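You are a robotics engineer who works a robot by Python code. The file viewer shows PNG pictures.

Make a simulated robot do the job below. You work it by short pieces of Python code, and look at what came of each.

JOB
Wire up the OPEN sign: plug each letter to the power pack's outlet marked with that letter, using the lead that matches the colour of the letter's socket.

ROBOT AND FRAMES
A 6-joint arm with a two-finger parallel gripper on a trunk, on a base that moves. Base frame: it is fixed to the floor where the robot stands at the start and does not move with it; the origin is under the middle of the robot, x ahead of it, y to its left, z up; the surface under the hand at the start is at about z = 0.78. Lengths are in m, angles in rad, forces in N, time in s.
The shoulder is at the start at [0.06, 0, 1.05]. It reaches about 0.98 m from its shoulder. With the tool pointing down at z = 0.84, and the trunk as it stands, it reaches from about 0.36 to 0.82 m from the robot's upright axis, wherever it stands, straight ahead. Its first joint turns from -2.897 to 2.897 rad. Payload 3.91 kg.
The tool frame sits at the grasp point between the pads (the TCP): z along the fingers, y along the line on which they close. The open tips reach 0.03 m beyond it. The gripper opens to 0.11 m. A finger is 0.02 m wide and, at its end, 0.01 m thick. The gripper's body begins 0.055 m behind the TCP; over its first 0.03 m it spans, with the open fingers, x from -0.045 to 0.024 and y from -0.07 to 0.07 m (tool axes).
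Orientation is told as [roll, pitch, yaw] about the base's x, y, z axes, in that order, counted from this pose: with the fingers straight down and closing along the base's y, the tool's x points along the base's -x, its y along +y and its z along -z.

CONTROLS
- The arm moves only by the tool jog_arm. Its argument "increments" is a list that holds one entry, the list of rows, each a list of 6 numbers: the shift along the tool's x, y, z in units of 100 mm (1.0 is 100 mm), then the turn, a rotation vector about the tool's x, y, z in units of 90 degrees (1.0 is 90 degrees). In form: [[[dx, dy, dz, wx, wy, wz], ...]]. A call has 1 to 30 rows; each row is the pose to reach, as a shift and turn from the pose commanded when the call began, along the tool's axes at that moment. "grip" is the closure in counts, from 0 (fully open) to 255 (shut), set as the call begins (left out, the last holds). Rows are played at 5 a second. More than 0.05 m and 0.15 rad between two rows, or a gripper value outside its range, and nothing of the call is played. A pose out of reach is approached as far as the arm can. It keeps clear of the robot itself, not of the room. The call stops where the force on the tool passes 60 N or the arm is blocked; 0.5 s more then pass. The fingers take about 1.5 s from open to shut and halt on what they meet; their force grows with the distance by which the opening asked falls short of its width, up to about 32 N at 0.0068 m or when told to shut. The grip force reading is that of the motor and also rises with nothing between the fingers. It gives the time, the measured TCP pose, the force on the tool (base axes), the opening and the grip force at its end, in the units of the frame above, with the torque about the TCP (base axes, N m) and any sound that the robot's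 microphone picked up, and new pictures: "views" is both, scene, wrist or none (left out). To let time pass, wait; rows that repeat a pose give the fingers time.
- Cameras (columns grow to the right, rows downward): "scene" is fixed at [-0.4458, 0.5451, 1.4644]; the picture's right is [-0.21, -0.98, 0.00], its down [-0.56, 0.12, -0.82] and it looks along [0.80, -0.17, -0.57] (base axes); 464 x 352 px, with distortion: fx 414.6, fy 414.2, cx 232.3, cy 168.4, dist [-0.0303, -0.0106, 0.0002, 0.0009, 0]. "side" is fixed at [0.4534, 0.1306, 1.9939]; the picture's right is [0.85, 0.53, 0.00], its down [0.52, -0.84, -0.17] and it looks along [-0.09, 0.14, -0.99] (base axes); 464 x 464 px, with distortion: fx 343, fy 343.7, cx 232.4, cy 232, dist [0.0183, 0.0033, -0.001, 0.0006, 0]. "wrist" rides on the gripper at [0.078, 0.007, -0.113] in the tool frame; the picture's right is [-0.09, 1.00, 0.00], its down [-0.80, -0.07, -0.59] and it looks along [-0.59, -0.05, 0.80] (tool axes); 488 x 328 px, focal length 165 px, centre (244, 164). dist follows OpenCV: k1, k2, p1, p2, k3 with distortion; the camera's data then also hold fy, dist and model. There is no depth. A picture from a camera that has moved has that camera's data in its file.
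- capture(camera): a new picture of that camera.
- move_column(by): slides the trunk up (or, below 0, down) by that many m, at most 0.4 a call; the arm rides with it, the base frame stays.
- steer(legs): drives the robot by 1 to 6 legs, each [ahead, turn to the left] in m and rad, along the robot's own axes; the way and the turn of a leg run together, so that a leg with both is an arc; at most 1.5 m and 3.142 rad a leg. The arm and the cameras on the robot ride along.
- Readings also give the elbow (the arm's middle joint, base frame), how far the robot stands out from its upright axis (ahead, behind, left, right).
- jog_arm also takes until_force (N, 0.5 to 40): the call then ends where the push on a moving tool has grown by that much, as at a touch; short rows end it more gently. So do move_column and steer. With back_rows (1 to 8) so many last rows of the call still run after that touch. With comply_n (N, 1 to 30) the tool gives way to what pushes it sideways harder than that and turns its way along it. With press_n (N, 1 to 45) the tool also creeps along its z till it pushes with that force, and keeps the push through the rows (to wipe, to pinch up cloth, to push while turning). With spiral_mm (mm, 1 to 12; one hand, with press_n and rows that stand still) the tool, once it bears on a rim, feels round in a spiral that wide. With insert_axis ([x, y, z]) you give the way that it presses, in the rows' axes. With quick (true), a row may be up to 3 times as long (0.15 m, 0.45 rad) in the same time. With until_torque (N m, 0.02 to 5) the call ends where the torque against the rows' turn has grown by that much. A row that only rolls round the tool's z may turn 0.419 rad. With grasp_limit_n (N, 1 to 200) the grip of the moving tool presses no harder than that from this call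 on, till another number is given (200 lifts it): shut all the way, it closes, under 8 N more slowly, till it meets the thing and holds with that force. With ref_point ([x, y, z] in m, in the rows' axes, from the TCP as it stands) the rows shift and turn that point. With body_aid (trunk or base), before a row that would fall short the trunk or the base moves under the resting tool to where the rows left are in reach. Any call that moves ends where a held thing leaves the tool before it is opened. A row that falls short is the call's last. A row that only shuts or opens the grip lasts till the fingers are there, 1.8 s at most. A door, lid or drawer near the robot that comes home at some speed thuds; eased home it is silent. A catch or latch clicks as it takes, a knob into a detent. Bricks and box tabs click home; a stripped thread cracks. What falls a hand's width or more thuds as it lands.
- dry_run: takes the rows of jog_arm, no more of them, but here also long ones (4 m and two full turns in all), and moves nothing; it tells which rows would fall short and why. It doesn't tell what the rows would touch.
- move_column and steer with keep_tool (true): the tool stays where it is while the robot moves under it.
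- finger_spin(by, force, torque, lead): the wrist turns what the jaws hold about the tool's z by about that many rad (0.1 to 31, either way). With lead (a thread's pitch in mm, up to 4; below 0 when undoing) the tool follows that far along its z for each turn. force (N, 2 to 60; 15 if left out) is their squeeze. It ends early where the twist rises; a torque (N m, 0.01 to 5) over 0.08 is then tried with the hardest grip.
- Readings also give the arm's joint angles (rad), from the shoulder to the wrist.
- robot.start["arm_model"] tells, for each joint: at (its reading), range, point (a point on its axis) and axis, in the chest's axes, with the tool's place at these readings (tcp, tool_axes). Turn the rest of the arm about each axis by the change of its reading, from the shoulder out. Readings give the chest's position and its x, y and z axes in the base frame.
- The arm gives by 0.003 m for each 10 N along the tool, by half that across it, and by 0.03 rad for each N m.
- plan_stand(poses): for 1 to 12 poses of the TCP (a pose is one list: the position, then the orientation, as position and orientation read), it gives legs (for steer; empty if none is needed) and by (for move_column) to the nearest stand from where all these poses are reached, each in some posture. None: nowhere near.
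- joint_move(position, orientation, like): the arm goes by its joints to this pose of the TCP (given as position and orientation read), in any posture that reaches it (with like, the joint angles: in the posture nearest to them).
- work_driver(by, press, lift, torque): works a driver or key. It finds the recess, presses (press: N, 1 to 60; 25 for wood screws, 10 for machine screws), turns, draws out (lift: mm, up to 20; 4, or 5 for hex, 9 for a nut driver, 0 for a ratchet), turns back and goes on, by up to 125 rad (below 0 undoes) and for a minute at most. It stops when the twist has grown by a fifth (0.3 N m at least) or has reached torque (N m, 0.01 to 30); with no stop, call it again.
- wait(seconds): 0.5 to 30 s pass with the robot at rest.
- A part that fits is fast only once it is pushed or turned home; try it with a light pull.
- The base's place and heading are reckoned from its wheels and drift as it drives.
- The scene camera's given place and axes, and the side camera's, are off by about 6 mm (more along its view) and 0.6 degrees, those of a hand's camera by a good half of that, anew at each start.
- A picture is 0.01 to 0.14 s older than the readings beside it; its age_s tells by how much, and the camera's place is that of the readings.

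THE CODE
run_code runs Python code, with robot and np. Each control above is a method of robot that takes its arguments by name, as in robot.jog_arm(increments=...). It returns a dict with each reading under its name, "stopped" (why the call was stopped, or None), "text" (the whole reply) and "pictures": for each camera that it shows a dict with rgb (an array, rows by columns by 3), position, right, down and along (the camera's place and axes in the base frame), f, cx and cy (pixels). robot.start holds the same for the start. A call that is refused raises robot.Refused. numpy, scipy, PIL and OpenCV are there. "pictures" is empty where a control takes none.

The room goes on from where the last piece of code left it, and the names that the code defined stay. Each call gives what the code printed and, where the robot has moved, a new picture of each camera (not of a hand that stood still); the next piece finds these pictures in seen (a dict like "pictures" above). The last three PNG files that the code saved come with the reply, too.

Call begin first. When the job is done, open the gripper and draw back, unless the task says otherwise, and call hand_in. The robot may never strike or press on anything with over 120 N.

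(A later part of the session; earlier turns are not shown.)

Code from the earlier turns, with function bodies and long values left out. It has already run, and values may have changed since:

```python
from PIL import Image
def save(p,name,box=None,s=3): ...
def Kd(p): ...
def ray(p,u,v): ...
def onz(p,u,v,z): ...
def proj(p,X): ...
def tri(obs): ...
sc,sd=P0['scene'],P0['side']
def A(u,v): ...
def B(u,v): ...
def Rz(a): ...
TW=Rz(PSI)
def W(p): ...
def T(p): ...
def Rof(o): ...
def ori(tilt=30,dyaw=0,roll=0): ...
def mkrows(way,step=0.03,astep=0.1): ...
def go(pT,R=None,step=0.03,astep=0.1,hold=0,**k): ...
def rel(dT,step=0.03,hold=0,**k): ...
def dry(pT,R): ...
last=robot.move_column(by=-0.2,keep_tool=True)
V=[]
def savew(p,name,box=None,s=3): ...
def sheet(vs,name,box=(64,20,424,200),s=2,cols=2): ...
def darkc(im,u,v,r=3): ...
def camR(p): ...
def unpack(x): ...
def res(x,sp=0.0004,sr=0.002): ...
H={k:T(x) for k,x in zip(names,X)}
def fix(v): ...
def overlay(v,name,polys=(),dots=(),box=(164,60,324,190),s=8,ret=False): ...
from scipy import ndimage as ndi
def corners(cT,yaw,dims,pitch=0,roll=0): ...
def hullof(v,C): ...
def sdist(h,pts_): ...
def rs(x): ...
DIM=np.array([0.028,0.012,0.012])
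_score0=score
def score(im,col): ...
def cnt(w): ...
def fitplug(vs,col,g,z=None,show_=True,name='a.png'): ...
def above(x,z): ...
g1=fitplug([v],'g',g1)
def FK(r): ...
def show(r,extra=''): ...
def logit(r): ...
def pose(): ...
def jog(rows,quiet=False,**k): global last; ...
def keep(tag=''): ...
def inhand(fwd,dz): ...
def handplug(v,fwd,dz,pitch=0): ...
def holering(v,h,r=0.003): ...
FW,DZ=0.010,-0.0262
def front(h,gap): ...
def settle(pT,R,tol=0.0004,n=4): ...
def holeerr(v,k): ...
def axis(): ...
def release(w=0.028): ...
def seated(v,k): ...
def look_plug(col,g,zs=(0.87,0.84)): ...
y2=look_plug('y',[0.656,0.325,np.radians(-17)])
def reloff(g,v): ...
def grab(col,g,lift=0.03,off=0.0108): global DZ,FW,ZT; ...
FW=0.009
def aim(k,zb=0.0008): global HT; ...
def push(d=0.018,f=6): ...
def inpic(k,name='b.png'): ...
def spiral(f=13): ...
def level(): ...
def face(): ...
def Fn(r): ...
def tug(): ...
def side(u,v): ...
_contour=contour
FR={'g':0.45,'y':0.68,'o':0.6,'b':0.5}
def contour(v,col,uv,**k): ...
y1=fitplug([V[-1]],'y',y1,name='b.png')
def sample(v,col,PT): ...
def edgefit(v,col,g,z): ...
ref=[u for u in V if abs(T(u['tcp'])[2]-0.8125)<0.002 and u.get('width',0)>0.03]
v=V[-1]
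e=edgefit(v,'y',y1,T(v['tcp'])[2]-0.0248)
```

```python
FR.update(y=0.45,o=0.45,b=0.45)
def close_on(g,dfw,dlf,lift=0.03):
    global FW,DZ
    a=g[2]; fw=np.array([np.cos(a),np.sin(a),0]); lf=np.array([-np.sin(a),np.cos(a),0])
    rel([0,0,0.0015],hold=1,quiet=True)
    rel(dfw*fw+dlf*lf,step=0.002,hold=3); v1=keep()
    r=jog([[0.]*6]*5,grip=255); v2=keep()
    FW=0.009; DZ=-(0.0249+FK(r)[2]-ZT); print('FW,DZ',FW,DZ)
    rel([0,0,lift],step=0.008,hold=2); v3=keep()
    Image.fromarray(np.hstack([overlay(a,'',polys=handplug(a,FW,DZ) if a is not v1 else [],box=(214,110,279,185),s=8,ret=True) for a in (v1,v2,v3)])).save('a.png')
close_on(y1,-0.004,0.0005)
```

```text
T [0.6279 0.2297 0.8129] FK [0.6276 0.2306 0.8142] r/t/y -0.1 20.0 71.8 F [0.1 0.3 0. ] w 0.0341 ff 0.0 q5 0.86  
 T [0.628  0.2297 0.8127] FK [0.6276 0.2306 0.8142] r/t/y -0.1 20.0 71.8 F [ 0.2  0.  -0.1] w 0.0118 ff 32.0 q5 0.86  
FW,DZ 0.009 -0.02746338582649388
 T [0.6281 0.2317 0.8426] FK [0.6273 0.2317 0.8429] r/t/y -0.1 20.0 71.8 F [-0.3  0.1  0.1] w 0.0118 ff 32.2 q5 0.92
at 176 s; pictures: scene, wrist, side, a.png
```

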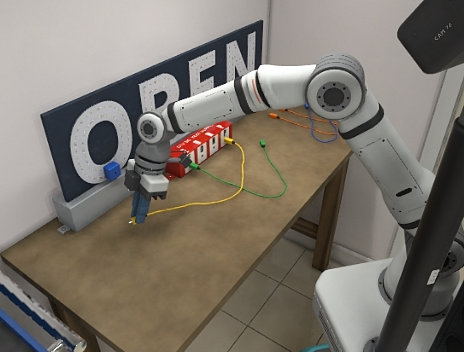

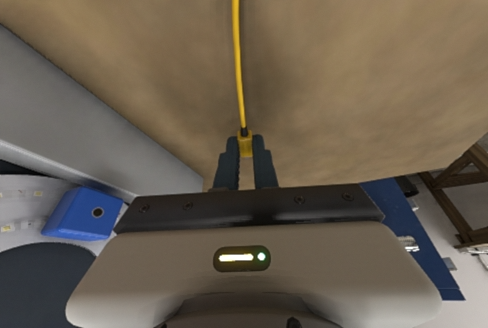

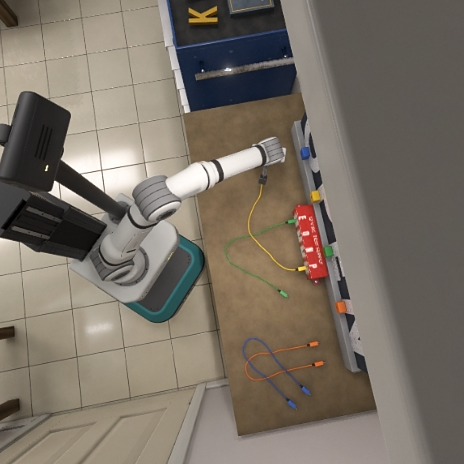

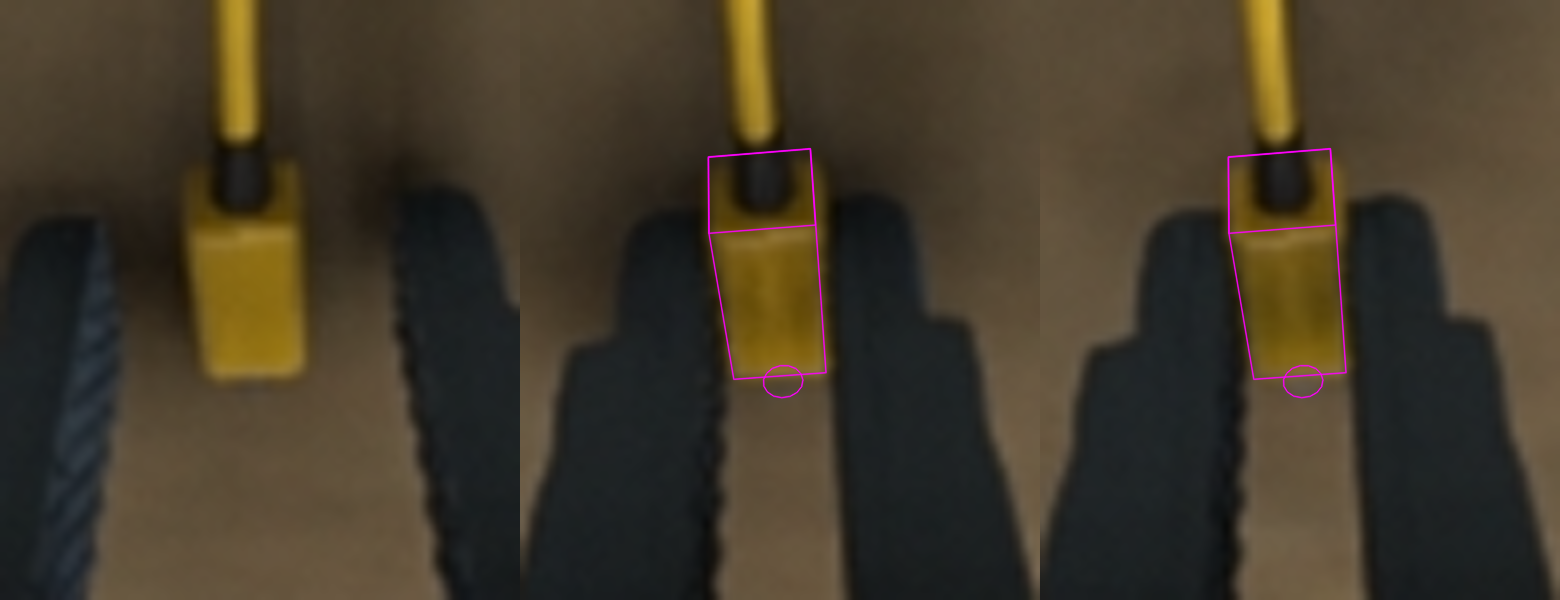

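```python
DZ=-0.0266
go([0.62,0.17,0.91],ori(20,45),step=0.012,astep=0.08)
go([0.65,0.045,0.91],ori(20,0),step=0.012,astep=0.08,hold=1)
aim('sP',zb=0.0003); push(); inpic('sP')
```

```text
T [0.6201 0.1695 0.9127] FK [0.6198 0.1696 0.9112] r/t/y 0.1 19.9 45.1 F [ 0.  -0.6  0.7] w 0.0118 ff 32.1 q5 0.90  
 T [0.6511 0.0447 0.9085] FK [0.6504 0.0446 0.9078] r/t/y 0.1 20.3 -0.1 F [ 0.6 -0.1 -1. ] w 0.0118 ff 32.4 q5 0.83  
settled e=[0.0865 0.4288 0.2062] n=2 T [0.6949 0.0431 0.9063] FK [0.6949 0.0427 0.9071] r/t/y -0.3 19.9 0.1 F [0.  0.3 0. ] w 0.0118 ff 31.8 q5 0.90  
hole err [ 0.     -0.1009  0.0339]
settled e=[-0.3344  0.0775 -0.095 ] n=3 T [0.7002 0.0416 0.9074] FK [0.7005 0.0422 0.9069] r/t/y -0.3 19.9 0.1 F [ 0.1 -0.2 -0.1] w 0.0118 ff 31.3 q5 0.91  
 T [0.7057 0.0415 0.9076] FK [0.7048 0.0415 0.9069] r/t/y -0.3 19.9 0.2 F [-0.6 -0.8 -0.7] w 0.0118 ff 31.5 q5 0.91 stopped in row 8: the force on the tool changed by as much as was asked; the commanded pose now lies on the row's line, as far along as the tool got 
gap [-0.9882  0.7106  0.0714] torque [0.0276 0.0154 0.03  ]
at 192 s; pictures: scene, wrist, side, a.png, b.png
```

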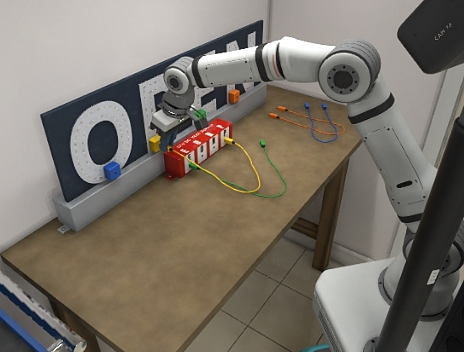

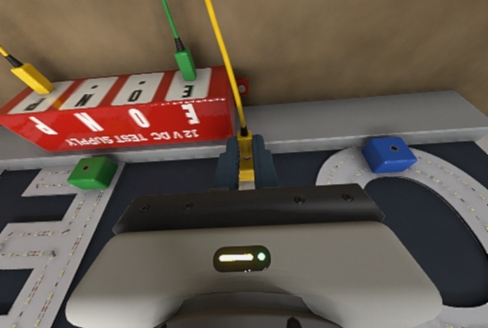

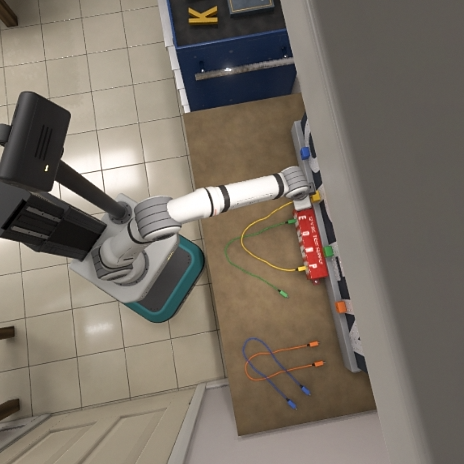

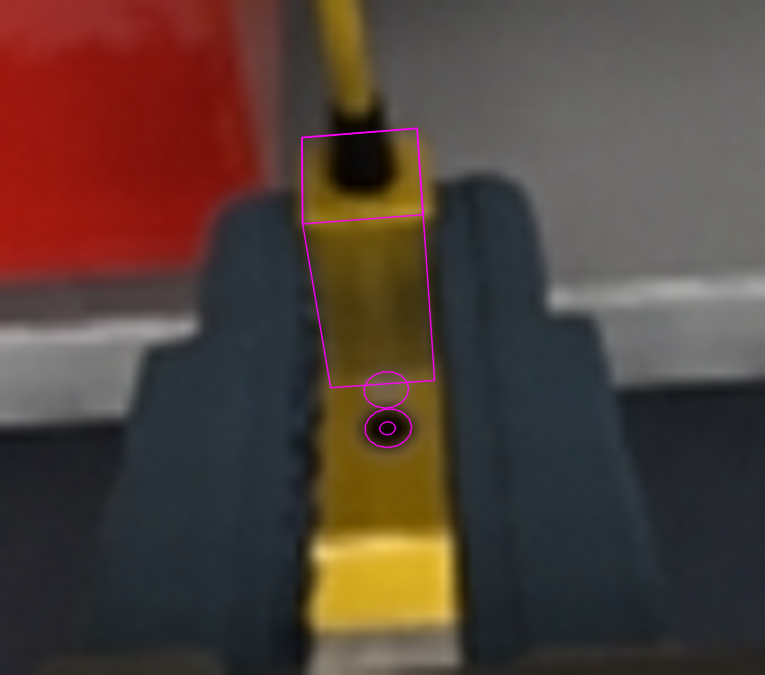

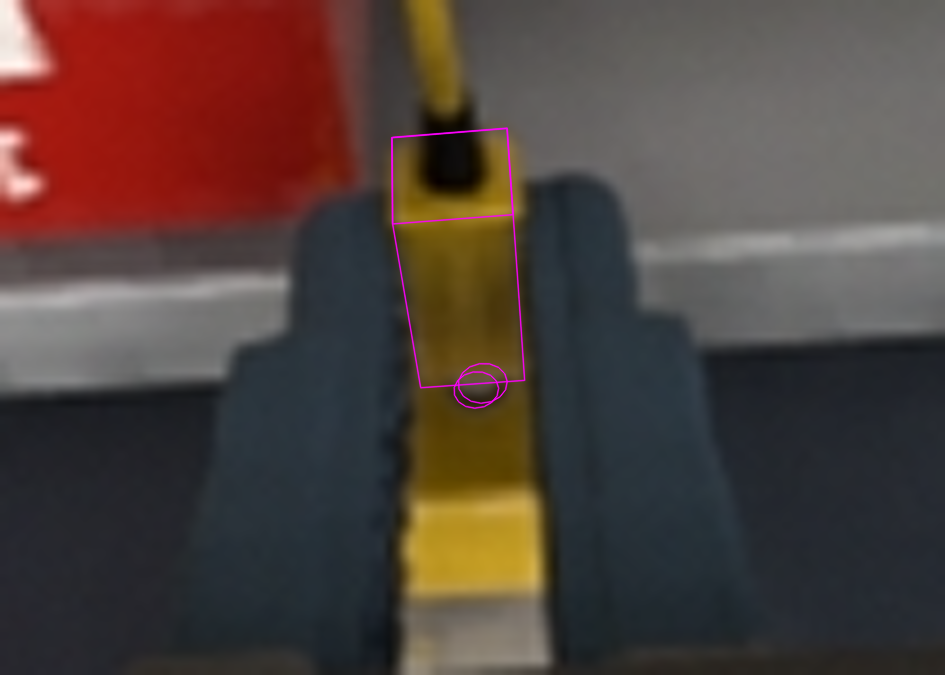

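```python
def snapped(r): return 'snap' in r['text'].split('heard:')[-1] if 'heard:' in r['text'] else False
def finish(k):
    spiral(14); s1=snapped(last)
    P,Rc=pose(); short=H[k][0]-T(P+Rc@inhand(FW+0.014,DZ))[0]
    if short>0.005: inpic(k); raise Exception('not in the hole, short %.4f'%short)
    level(); s1|=snapped(last)
    push(0.009,15); s1|=snapped(last); face(); print('snap heard:',s1); inpic(k)
    return s1
finish('sP')
```

```text
T [0.712  0.0432 0.9081] FK [0.7131 0.0423 0.9078] r/t/y -0.2 19.3 0.2 F [-6.4 -0.3  0.5] w 0.0118 ff 31.9 q5 0.94 stopped in row 10: it sank and bears again, or is held from two sides; the commanded pose is now the measured one 
plug face [0.736  0.0423 0.881 ] ['the tool went since the first touch: [0.0038, 0.0036, 0.0001]']
 T [0.7118 0.043  0.9079] FK [0.7124 0.0418 0.9065] r/t/y -0.1 19.8 0.1 F [-0.1  0.2 -0.4] w 0.0118 ff 31.4 q5 0.93  
 T [0.7145 0.0414 0.9078] FK [0.7145 0.0416 0.9066] r/t/y -0.2 19.4 0.1 F [-3.4  0.6  2.2] w 0.0118 ff 32.0 q5 0.94 stopped in row 11: the force on the tool changed by as much as was asked; the commanded pose now lies on the row's line, as far along as the tool got ['heard: snap']
gap [-10.5791   0.5441   0.313 ] torque [0.0252 0.0719 0.03  ]
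plug face (reading) [0.7372 0.0413 0.881 ]
snap heard: True
at 199 s; pictures: scene, wrist, side, b.png
```

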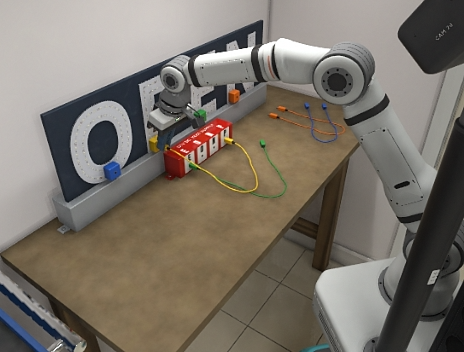

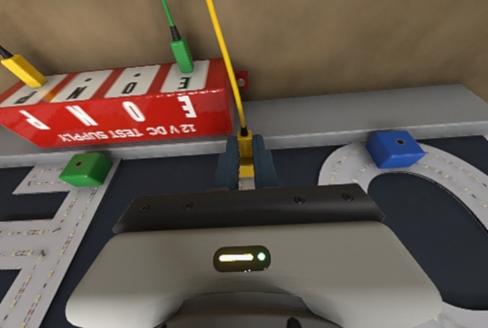

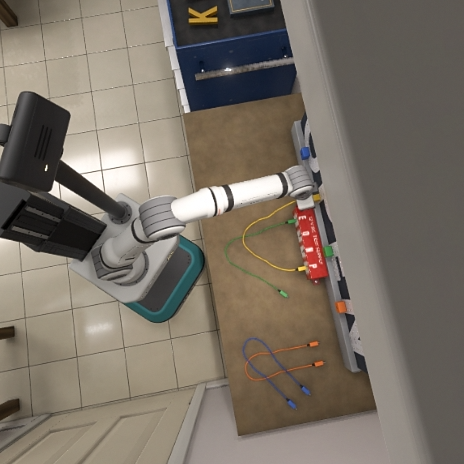

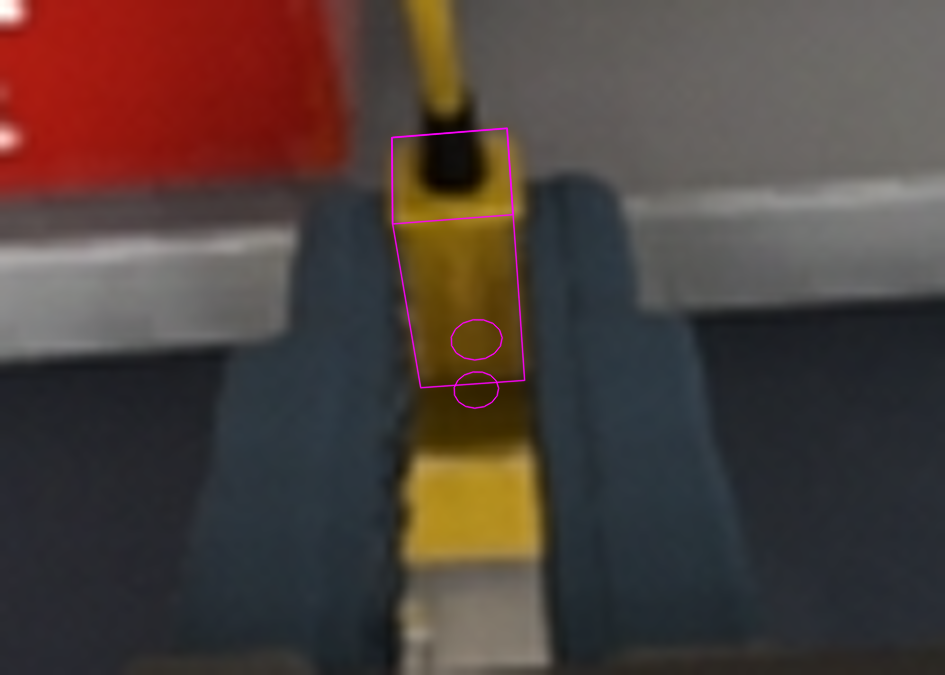

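```python
tug(); release()
go([0.58,-0.1,1.0],ori(20,-10))
a=robot.capture(camera='scene')['pictures']['scene']; save(a,'b.png',(110,70,310,220),6)
print(side(*B(543,1243)[1:]),side(*B(487,1297)[1:]),side(*B(575,1056)[1:]),side(*B(596,1134)[1:]))
go([0.58,-0.48,0.95],ori(20,-55),grip=cnt(0.034),hold=2)
v=keep(); savew(v,'a.png',(100,20,390,200),5)
```

```text
tug T [0.7142 0.0412 0.9076] FK [0.7138 0.042  0.9076] r/t/y 0.0 20.0 -0.1 F [ 3.6 -0.1 -1.1] w 0.0118 ff 31.9 q5 0.93  
moved 0.3 mm, pull 3.6 N
eased T [0.7144 0.0413 0.9078] FK [0.7142 0.0416 0.9068] r/t/y -0.1 19.7 -0.2 F [-1.1 -2.  -1.2] w 0.0118 ff 32.4 q5 0.94  
 T [0.7142 0.0436 0.9069] FK [0.714  0.0434 0.9069] r/t/y -0.4 19.9 0.1 F [-0.8 -0.3 -0.1] w 0.0276 ff 0.0 q5 0.93  
 T [0.7025 0.0418 0.9424] FK [0.7022 0.0417 0.943 ] r/t/y -0.6 19.8 0.1 F [ 0.1 -0.4  0. ] w 0.0276 ff 0.1 q5 1.00  
 T [0.6833 0.0399 0.984 ] FK [0.6824 0.0414 0.9835] r/t/y -0.5 19.9 0.2 F [ 0.  -0.1 -0.1] w 0.0276 ff 0.2 q5 1.07  
 T [ 0.5798 -0.1003  0.9971] FK [ 0.5803 -0.0997  0.9968] r/t/y 0.4 19.9 -10.1 F [0.4 0.  0.4] w 0.0276 ff 0.1 q5 0.98  
[ 0.5974 -0.5738] [ 0.5433 -0.6057] [ 0.6564 -0.4351] [ 0.6596 -0.4989]
 T [ 0.577  -0.4787  0.9493] FK [ 0.577  -0.4785  0.9506] r/t/y 0.1 20.1 -55.1 F [-0.6 -0.3 -0. ] w 0.0338 ff 0.0 q5 1.07
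at 212 s; pictures: scene, wrist, side, b.png, a.png
```

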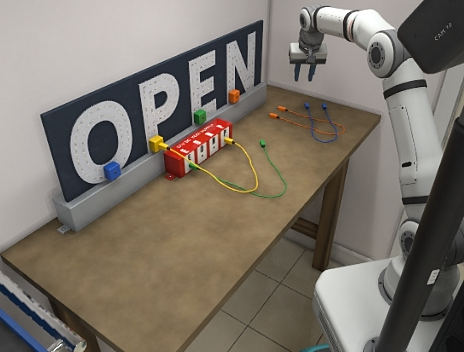

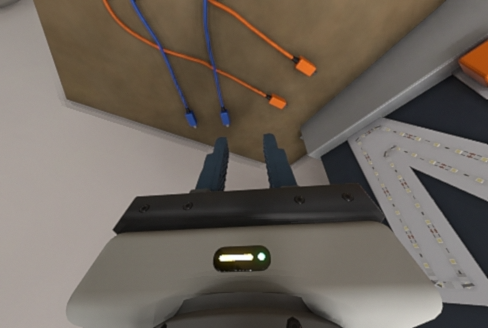

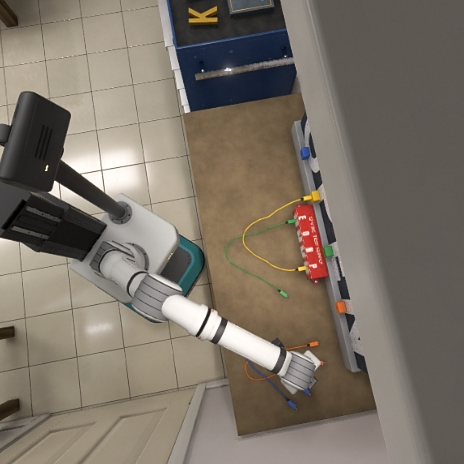

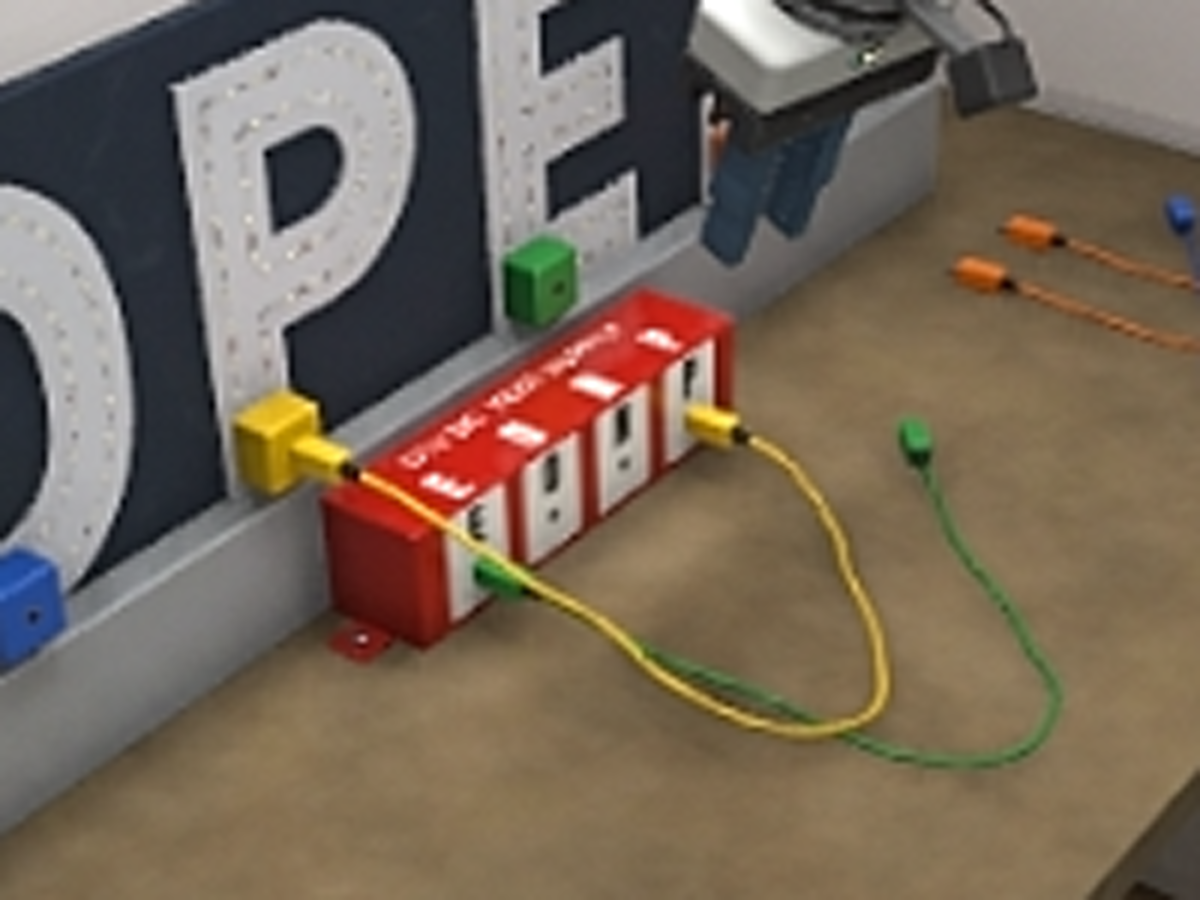

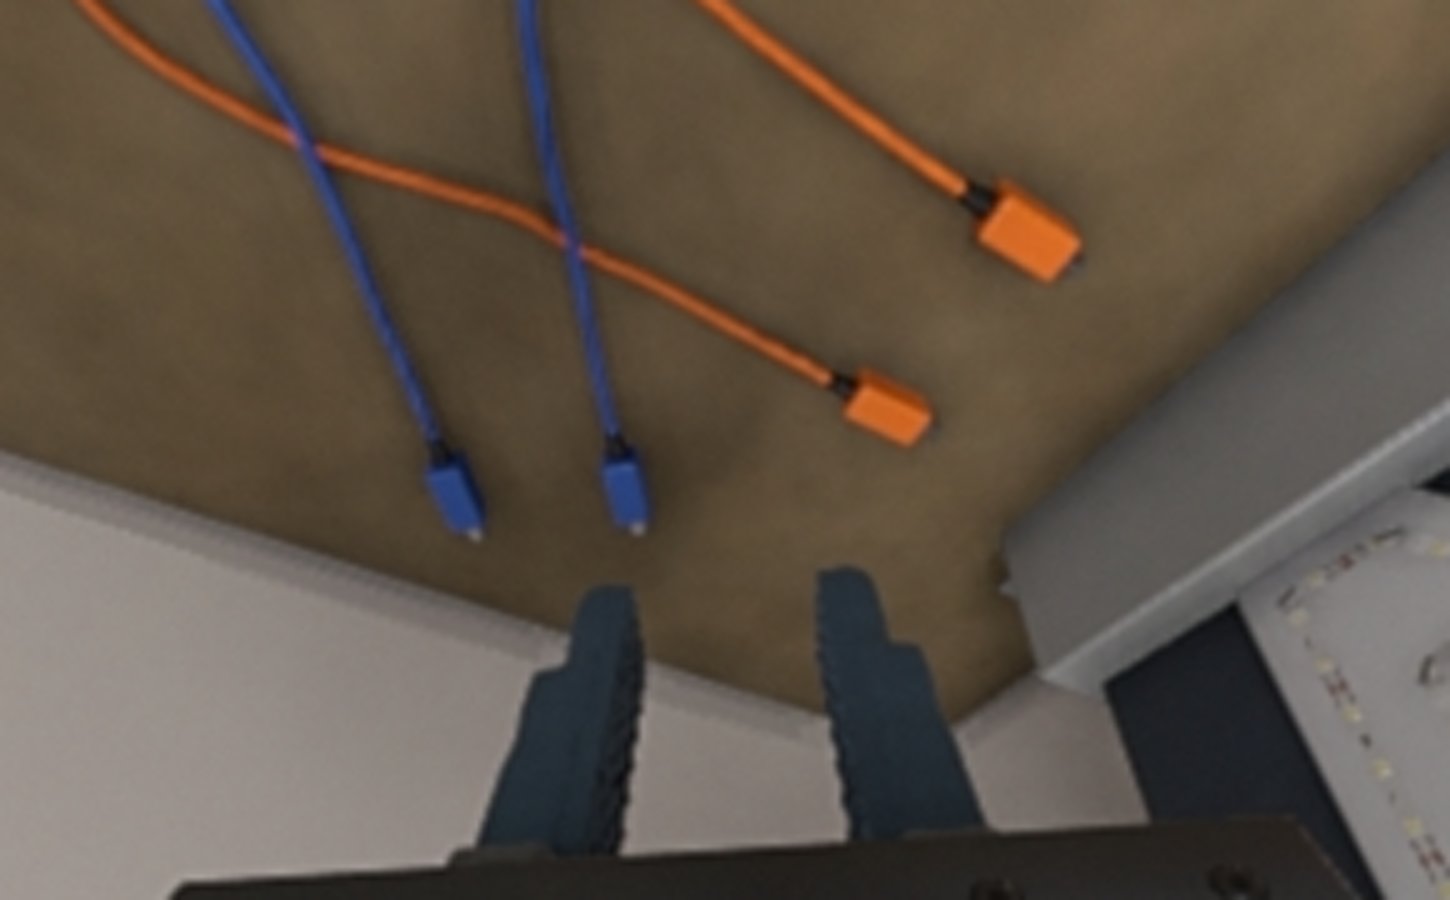

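```python
def touch(col,g):
    global ZT,ZTr
    go(*above(g,0.823),step=0.01,hold=3,quiet=True)
    settle(*above(g,0.820),tol=0.001,n=3)
    r=rel([0,0,-0.014],step=0.0008,until_force=3)
    ZT=FK(r)[2]; ZTr=r['position'][2]
    if not r['stopped'] or abs(ZTr-0.812)>0.003: raise Exception('touch not as expected')
    v=keep(); g=fitplug([v],col,g,z=T(v['tcp'])[2]-0.0248,show_=False)
    f_,l_,fw,lf=reloff(g,v); print('off',f_,l_)
    overlay(v,'a.png',polys=handplug(v,0.009,-0.0248),box=(204,110,289,185),s=9)
    return g
b1=fitplug([v],'b',[0.5974,-0.5738,np.radians(-58)],show_=False)
b1=look_plug('b',b1)
b1=touch('b',b1)
```

```text
plug [ 0.5965 -0.5734] yaw -51.1 res 0.43 grow 0.25
 T [ 0.5918 -0.5672  0.8681] FK [ 0.5916 -0.5665  0.8692] r/t/y -0.1 20.0 -51.5 F [ 0.2 -0.4  0. ] w 0.0338 ff 0.1 q5 1.03  
plug [ 0.5969 -0.5731] yaw -53.2 res 0.67 grow 0.90
 T [ 0.5903 -0.5646  0.8421] FK [ 0.5894 -0.5639  0.8417] r/t/y 0.1 20.1 -52.7 F [ 0.3 -0.4 -0.4] w 0.0338 ff 0.1 q5 0.96  
plug [ 0.5973 -0.5739] yaw -53.0 res 0.75 grow 0.93
settled e=[ 0.2754 -0.8174 -0.1621] n=1 T [ 0.5918 -0.5673  0.819 ] FK [ 0.5912 -0.5662  0.8203] r/t/y -0.1 20.1 -53.2 F [-0.  -0.1  0.1] w 0.0338 ff 0.1 q5 0.93  
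 T [ 0.5921 -0.5659  0.8113] FK [ 0.591  -0.5663  0.8122] r/t/y -0.1 20.1 -53.2 F [0.8 0.1 0.8] w 0.0338 ff 0.0 q5 0.91 stopped in row 15: the force on the tool changed by as much as was asked; the commanded pose now lies on the row's line, as far along as the tool got 
plug [ 0.5971 -0.5744] yaw -51.2 res 0.81 grow 0.60
off 0.009597119167234923 -0.0005598102189708806
at 221 s; pictures: scene, wrist, side, a.png
```

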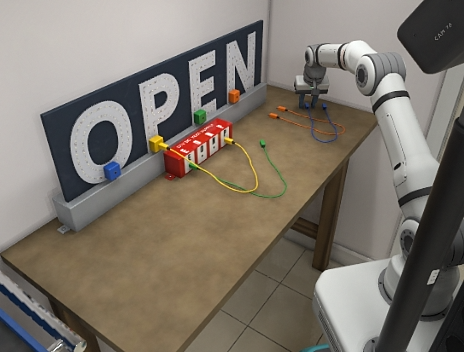

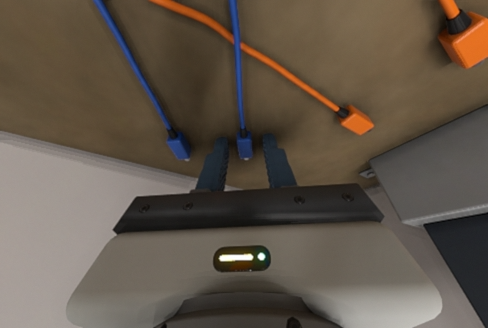

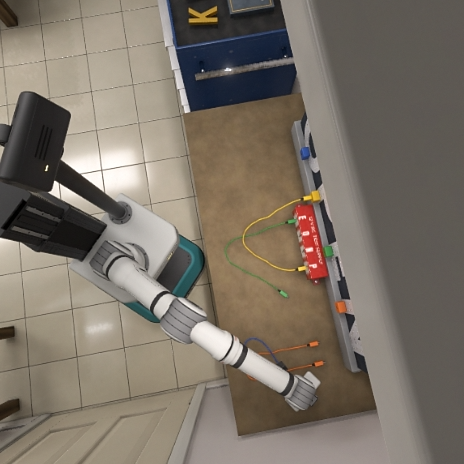

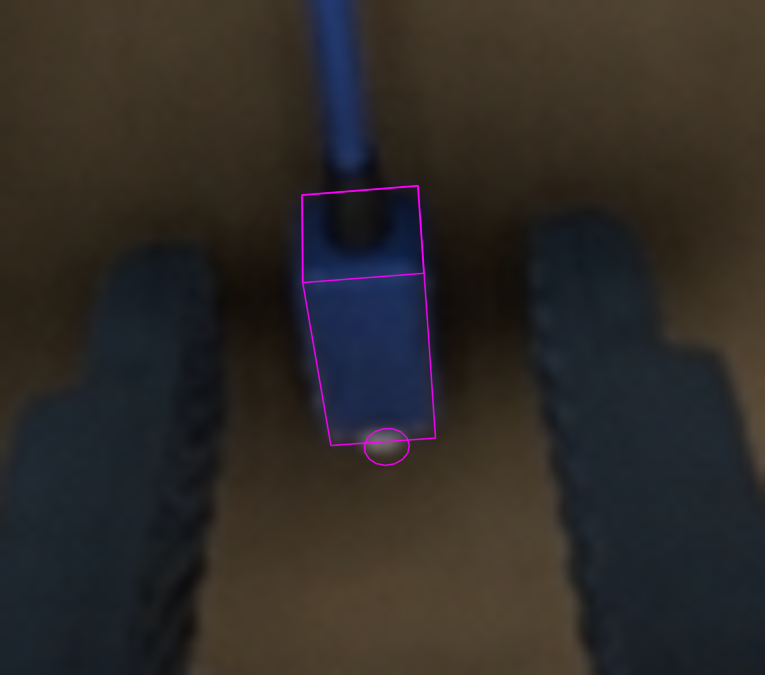

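```python
close_on(b1,-0.0005,-0.0005)
print('DZ by readings',-(0.0249+V[-2]['tcp'][2]-ZTr))
go([0.56,-0.545,1.02],ori(20,-53),step=0.012,hold=1)
def col(by,**k):
    global last
    last=robot.move_column(by=by,**k); logit(last); show(last); return last
col(0.15)
save(robot.capture(camera='scene')['pictures']['scene'],'b.png',(230,0,430,180),5)
```

```text
T [ 0.5905 -0.5666  0.8127] FK [ 0.5912 -0.5661  0.8132] r/t/y 0.1 20.1 -53.2 F [ 0.2  0.  -0.3] w 0.0338 ff 0.0 q5 0.91  
 T [ 0.5905 -0.5668  0.813 ] FK [ 0.5907 -0.5669  0.8136] r/t/y 0.1 19.7 -53.2 F [-0.2  0.2  0.1] w 0.0118 ff 32.3 q5 0.92  
FW,DZ 0.009 -0.02625356841794757
 T [ 0.5922 -0.5658  0.8445] FK [ 0.5914 -0.5661  0.8431] r/t/y 0.1 19.7 -53.2 F [ 0.2  0.2 -0.2] w 0.0118 ff 32.3 q5 0.99  
DZ by readings -0.026682999854315215
 T [ 0.5596 -0.544   1.0198] FK [ 0.5589 -0.5445  1.0189] r/t/y 0.1 20.1 -53.2 F [ 0.2  0.8 -1.1] w 0.0118 ff 32.1 q5 1.35  
 T [ 0.5595 -0.5445  1.1684] FK [ 0.5595 -0.5437  1.1687] r/t/y 0.1 20.1 -53.2 F [-0.3 -0.7  0.5] w 0.0118 ff 32.3 q5 1.35
at 232 s; pictures: scene, wrist, side, a.png, b.png
```

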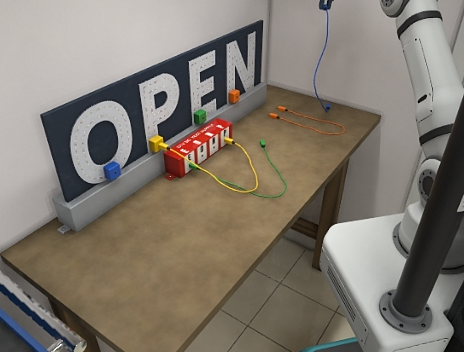

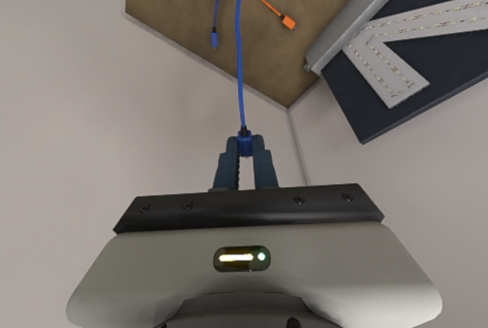

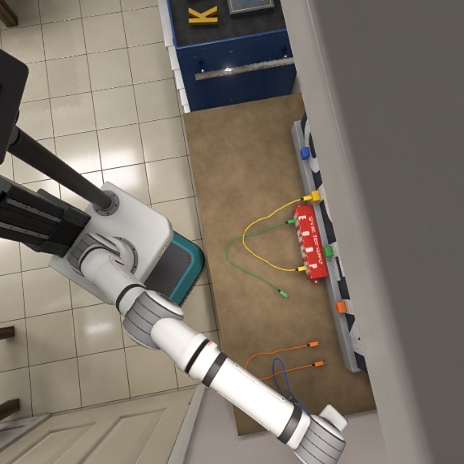

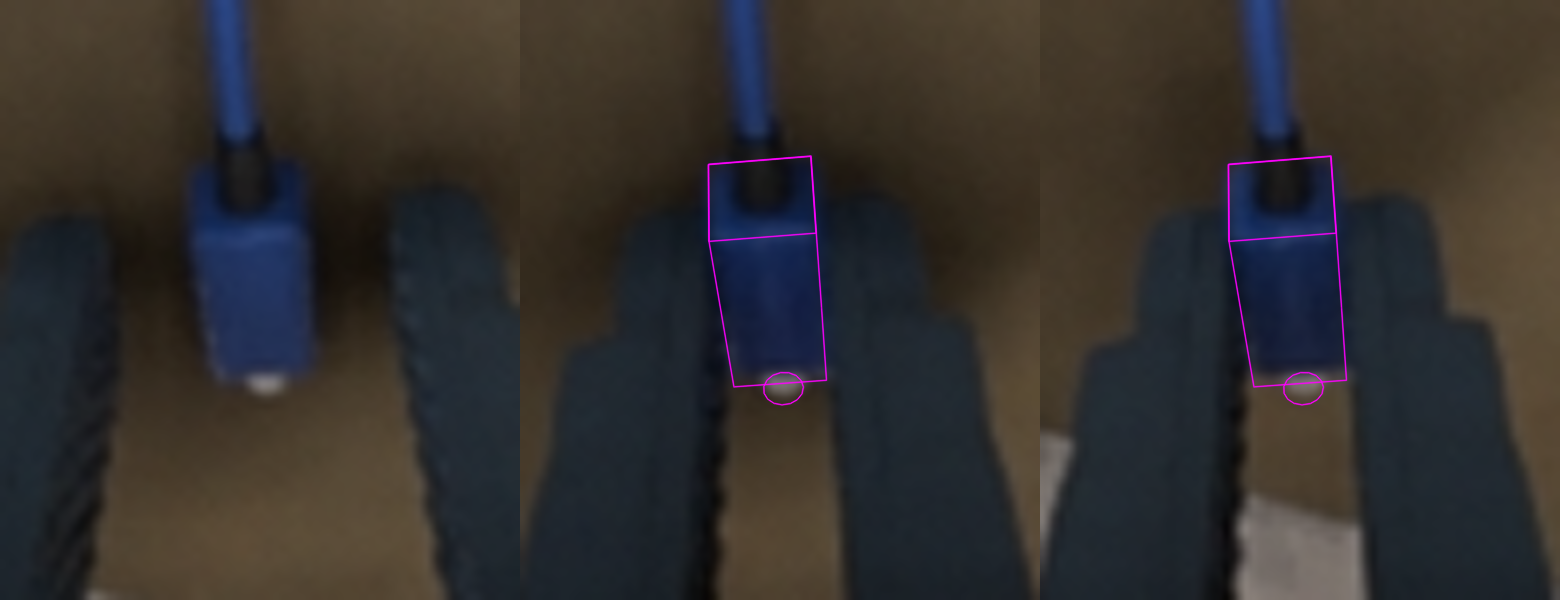

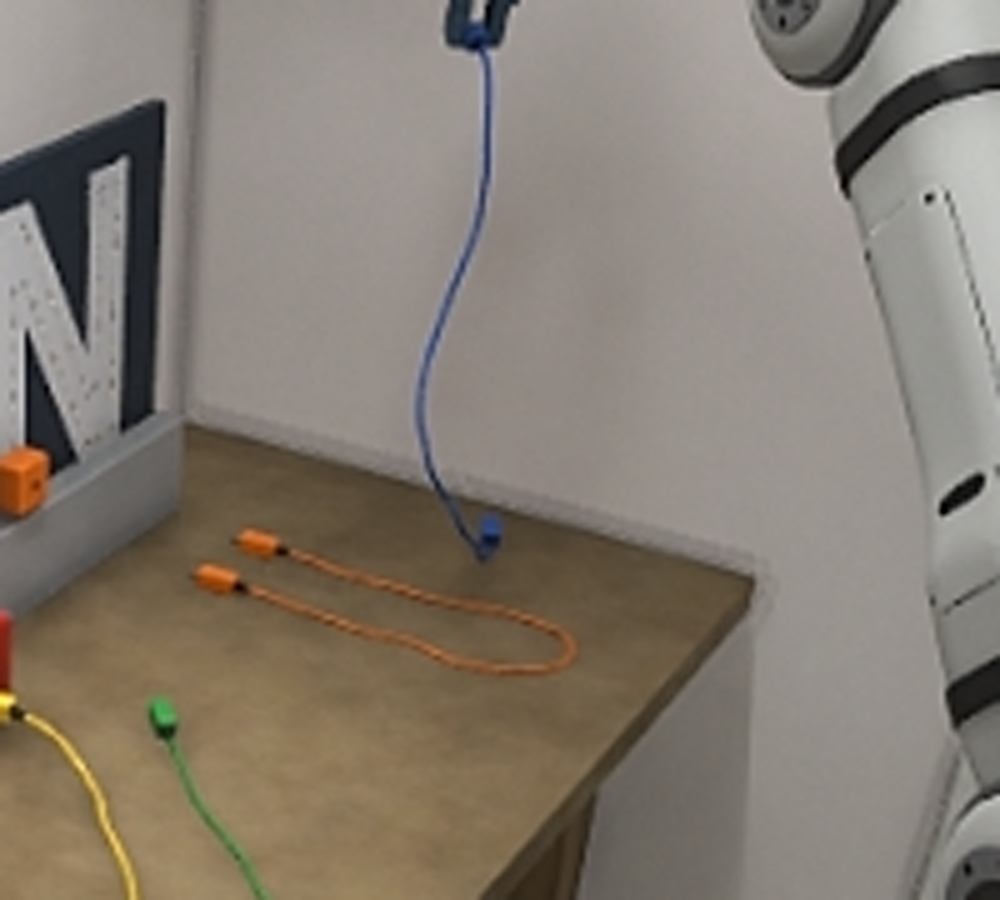

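```python
DZ=-0.0264
rel([0,-0.015,0.05],step=0.008)
col(0.17,until_force=6)
save(robot.capture(camera='scene')['pictures']['scene'],'a.png',(230,0,430,180),4)
rel([0,0,0.03],step=0.006,hold=5)
save(robot.capture(camera='scene')['pictures']['scene'],'b.png',(230,0,430,180),4)
```

```text
T [ 0.5602 -0.5563  1.212 ] FK [ 0.5605 -0.5562  1.2129] r/t/y 0.1 20.1 -53.2 F [0.4 0.3 0.4] w 0.0118 ff 32.0 q5 1.71  
 T [ 0.5618 -0.5568  1.3806] FK [ 0.5595 -0.5575  1.3823] r/t/y 0.1 20.1 -53.2 F [-0.5 -0.1  0.2] w 0.0118 ff 31.5 q5 1.71  
 T [ 0.5584 -0.5544  1.3875] FK [ 0.5586 -0.5559  1.3857] r/t/y -0.1 20.1 -53.2 F [ 0.1 -0.8 -0.5] w 0.0118 ff 32.4 q5 1.66
at 247 s; pictures: scene, wrist, side, a.png, b.png
```

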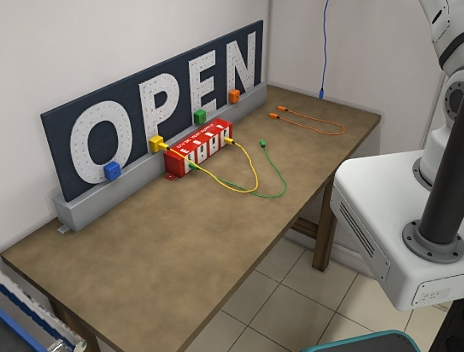

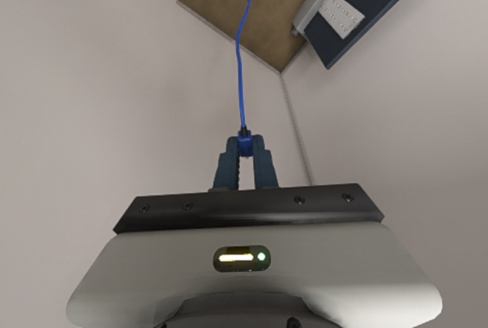

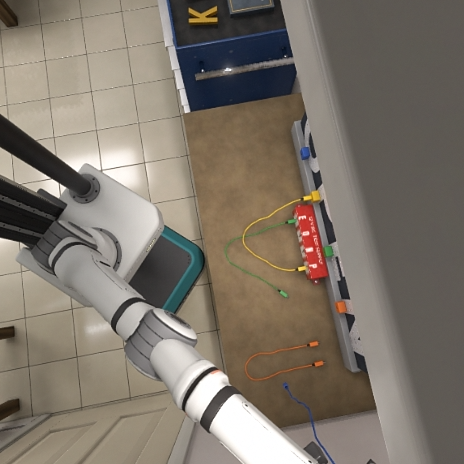

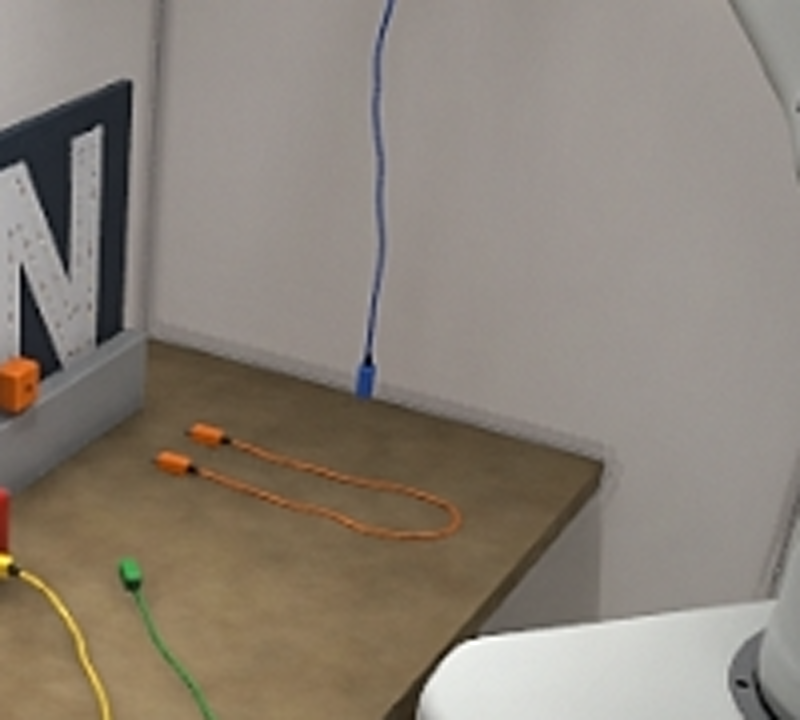

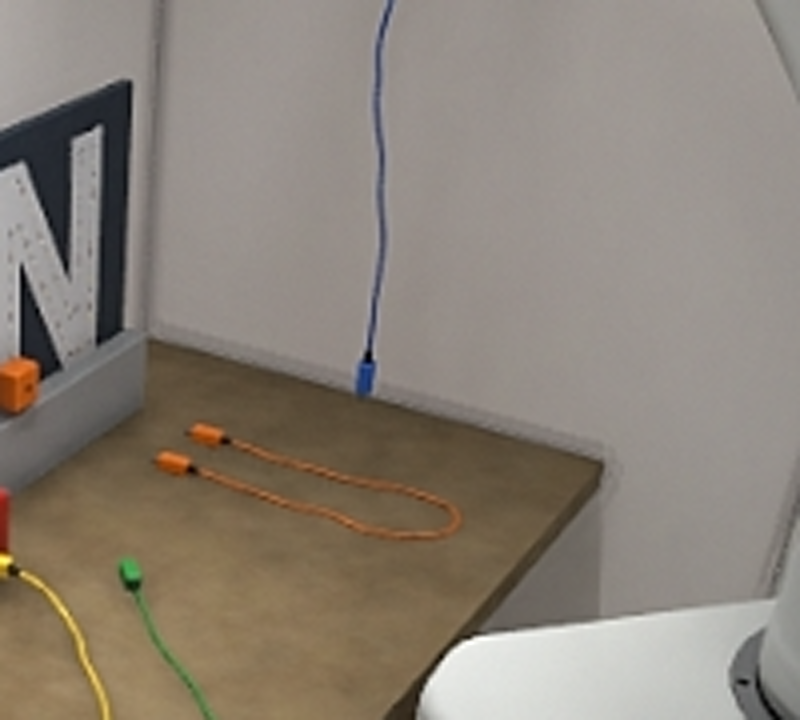

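```python
s1=robot.capture(camera='scene')['pictures']['scene']; s2=robot.capture(camera='side')['pictures']['side']
X,e=tri([(s1,321.3,94.3),(s2,286,386)]); print('b2',T(X),e)
for uv in [(283,0),(335,230),(388,464)]:
    print([T(onz(sd,*uv,z)).round(3) for z in (1.4,1.5,1.6,1.7)])
print(last['text'])
go([0.50,-0.42,1.385],ori(20,-53),step=0.01,until_force=6)
save(robot.capture(camera='side')['pictures']['side'],'a.png',s=3)
```

```text
b2 [ 0.5364 -0.5222  0.878 ] [0.0068, 0.0068]
[array([0.622, 0.321, 1.4  ]), array([0.589, 0.231, 1.5  ]), array([0.555, 0.142, 1.6  ]), array([0.521, 0.053, 1.7  ])]
[array([ 0.618, -0.142,  1.4  ]), array([ 0.585, -0.153,  1.5  ]), array([ 0.552, -0.165,  1.6  ]), array([ 0.519, -0.176,  1.7  ])]
[array([ 0.612, -0.517,  1.4  ]), array([ 0.58 , -0.465,  1.5  ]), array([ 0.548, -0.414,  1.6  ]), array([ 0.516, -0.362,  1.7  ])]
clock: 246.4
position: [0.7863, -0.0313, 1.3875]
orientation: [-0.001, -0.35, -0.187]
ft_force: [0.6, -0.5, -0.5]
ft_torque: [0.04, -0.02, 0.01]
width: 0.0118
finger_force: 32.4
joint angles: [0.03, 0.909, 0.0, 0.227, -0.054, 1.66, 0.143]
elbow: [0.3989, -0.0135, 1.3885]
out of reach, approached as far as the arm can: row 2 (row 2: the arm is stretched; short by 0.008 m and 0.0 rad)
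joints allow a turn about the tool's z of: [2.793, -3.142]
trunk travel left (down, up): [-0.597, 0.013]
robot x, y, heading: [0.0033, -0.0026, -0.002]
stands out: [0.812, 0.26, 0.269, 0.263]
chest position: [0.0003, 0.0006, 1.1719]
chest axes: [[1.0, 0.0, 0.0], [0.0, 1.0, -0.0001], [0.0, 0.0001, 1.0]]
 T [ 0.4984 -0.4189  1.3858] FK [ 0.4978 -0.4195  1.3855] r/t/y -0.1 20.1 -53.2 F [ 0.3  0.4 -0.3] w 0.0118 ff 32.3 q5 1.22
at 254 s; pictures: scene, wrist, side, a.png
```

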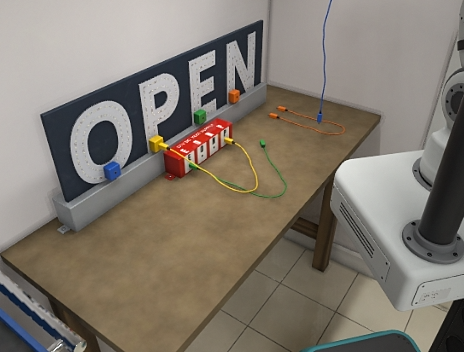

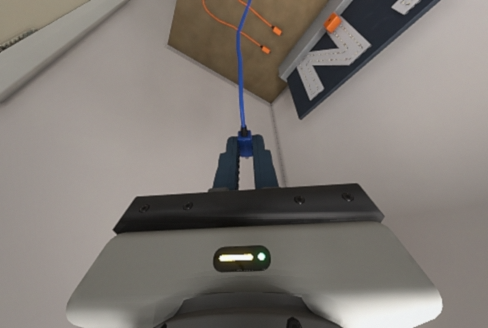

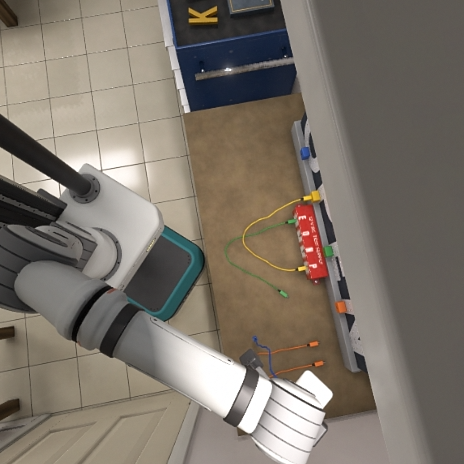

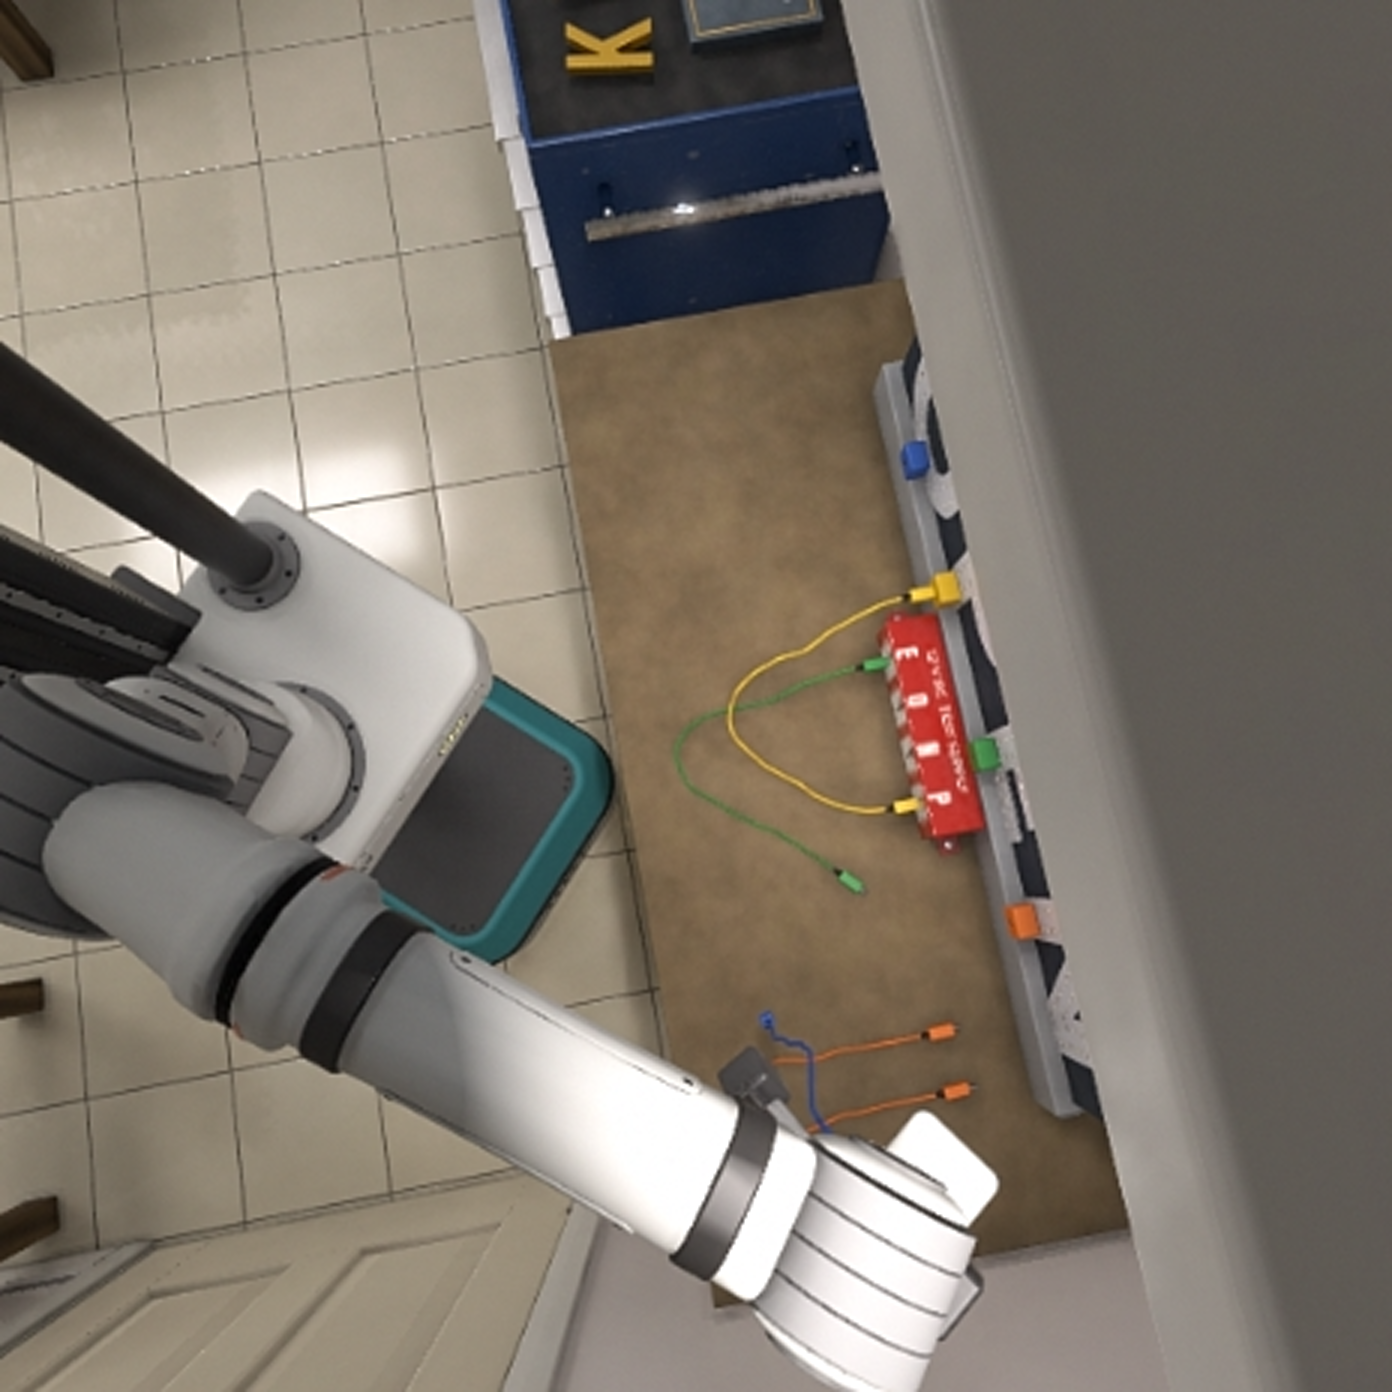

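```python
r=go([0.50,-0.05,1.385],ori(20,-53),step=0.013,until_force=6)
if not r['stopped']: r=go([0.51,0.29,1.375],ori(20,-53),step=0.013,until_force=6)
last=robot.wait(seconds=2); show(last)
```

```text
T [ 0.4977 -0.0523  1.3854] FK [ 0.4998 -0.0524  1.3859] r/t/y 0.0 20.2 -52.7 F [ 0.6 -0.5 -0.7] w 0.0118 ff 32.2 q5 1.31  
 T [0.5098 0.2897 1.3749] FK [0.5098 0.2894 1.3757] r/t/y -0.2 19.7 -52.8 F [ 0.7  0.3 -0.6] w 0.0118 ff 31.4 q5 1.63  
 T [0.5097 0.2892 1.3752] FK [0.5104 0.2883 1.3757] r/t/y -0.1 19.6 -52.8 F [-0.  -0.3 -0.4] w 0.0118 ff 32.3 q5 1.63
at 287 s; pictures: scene, wrist, side
```

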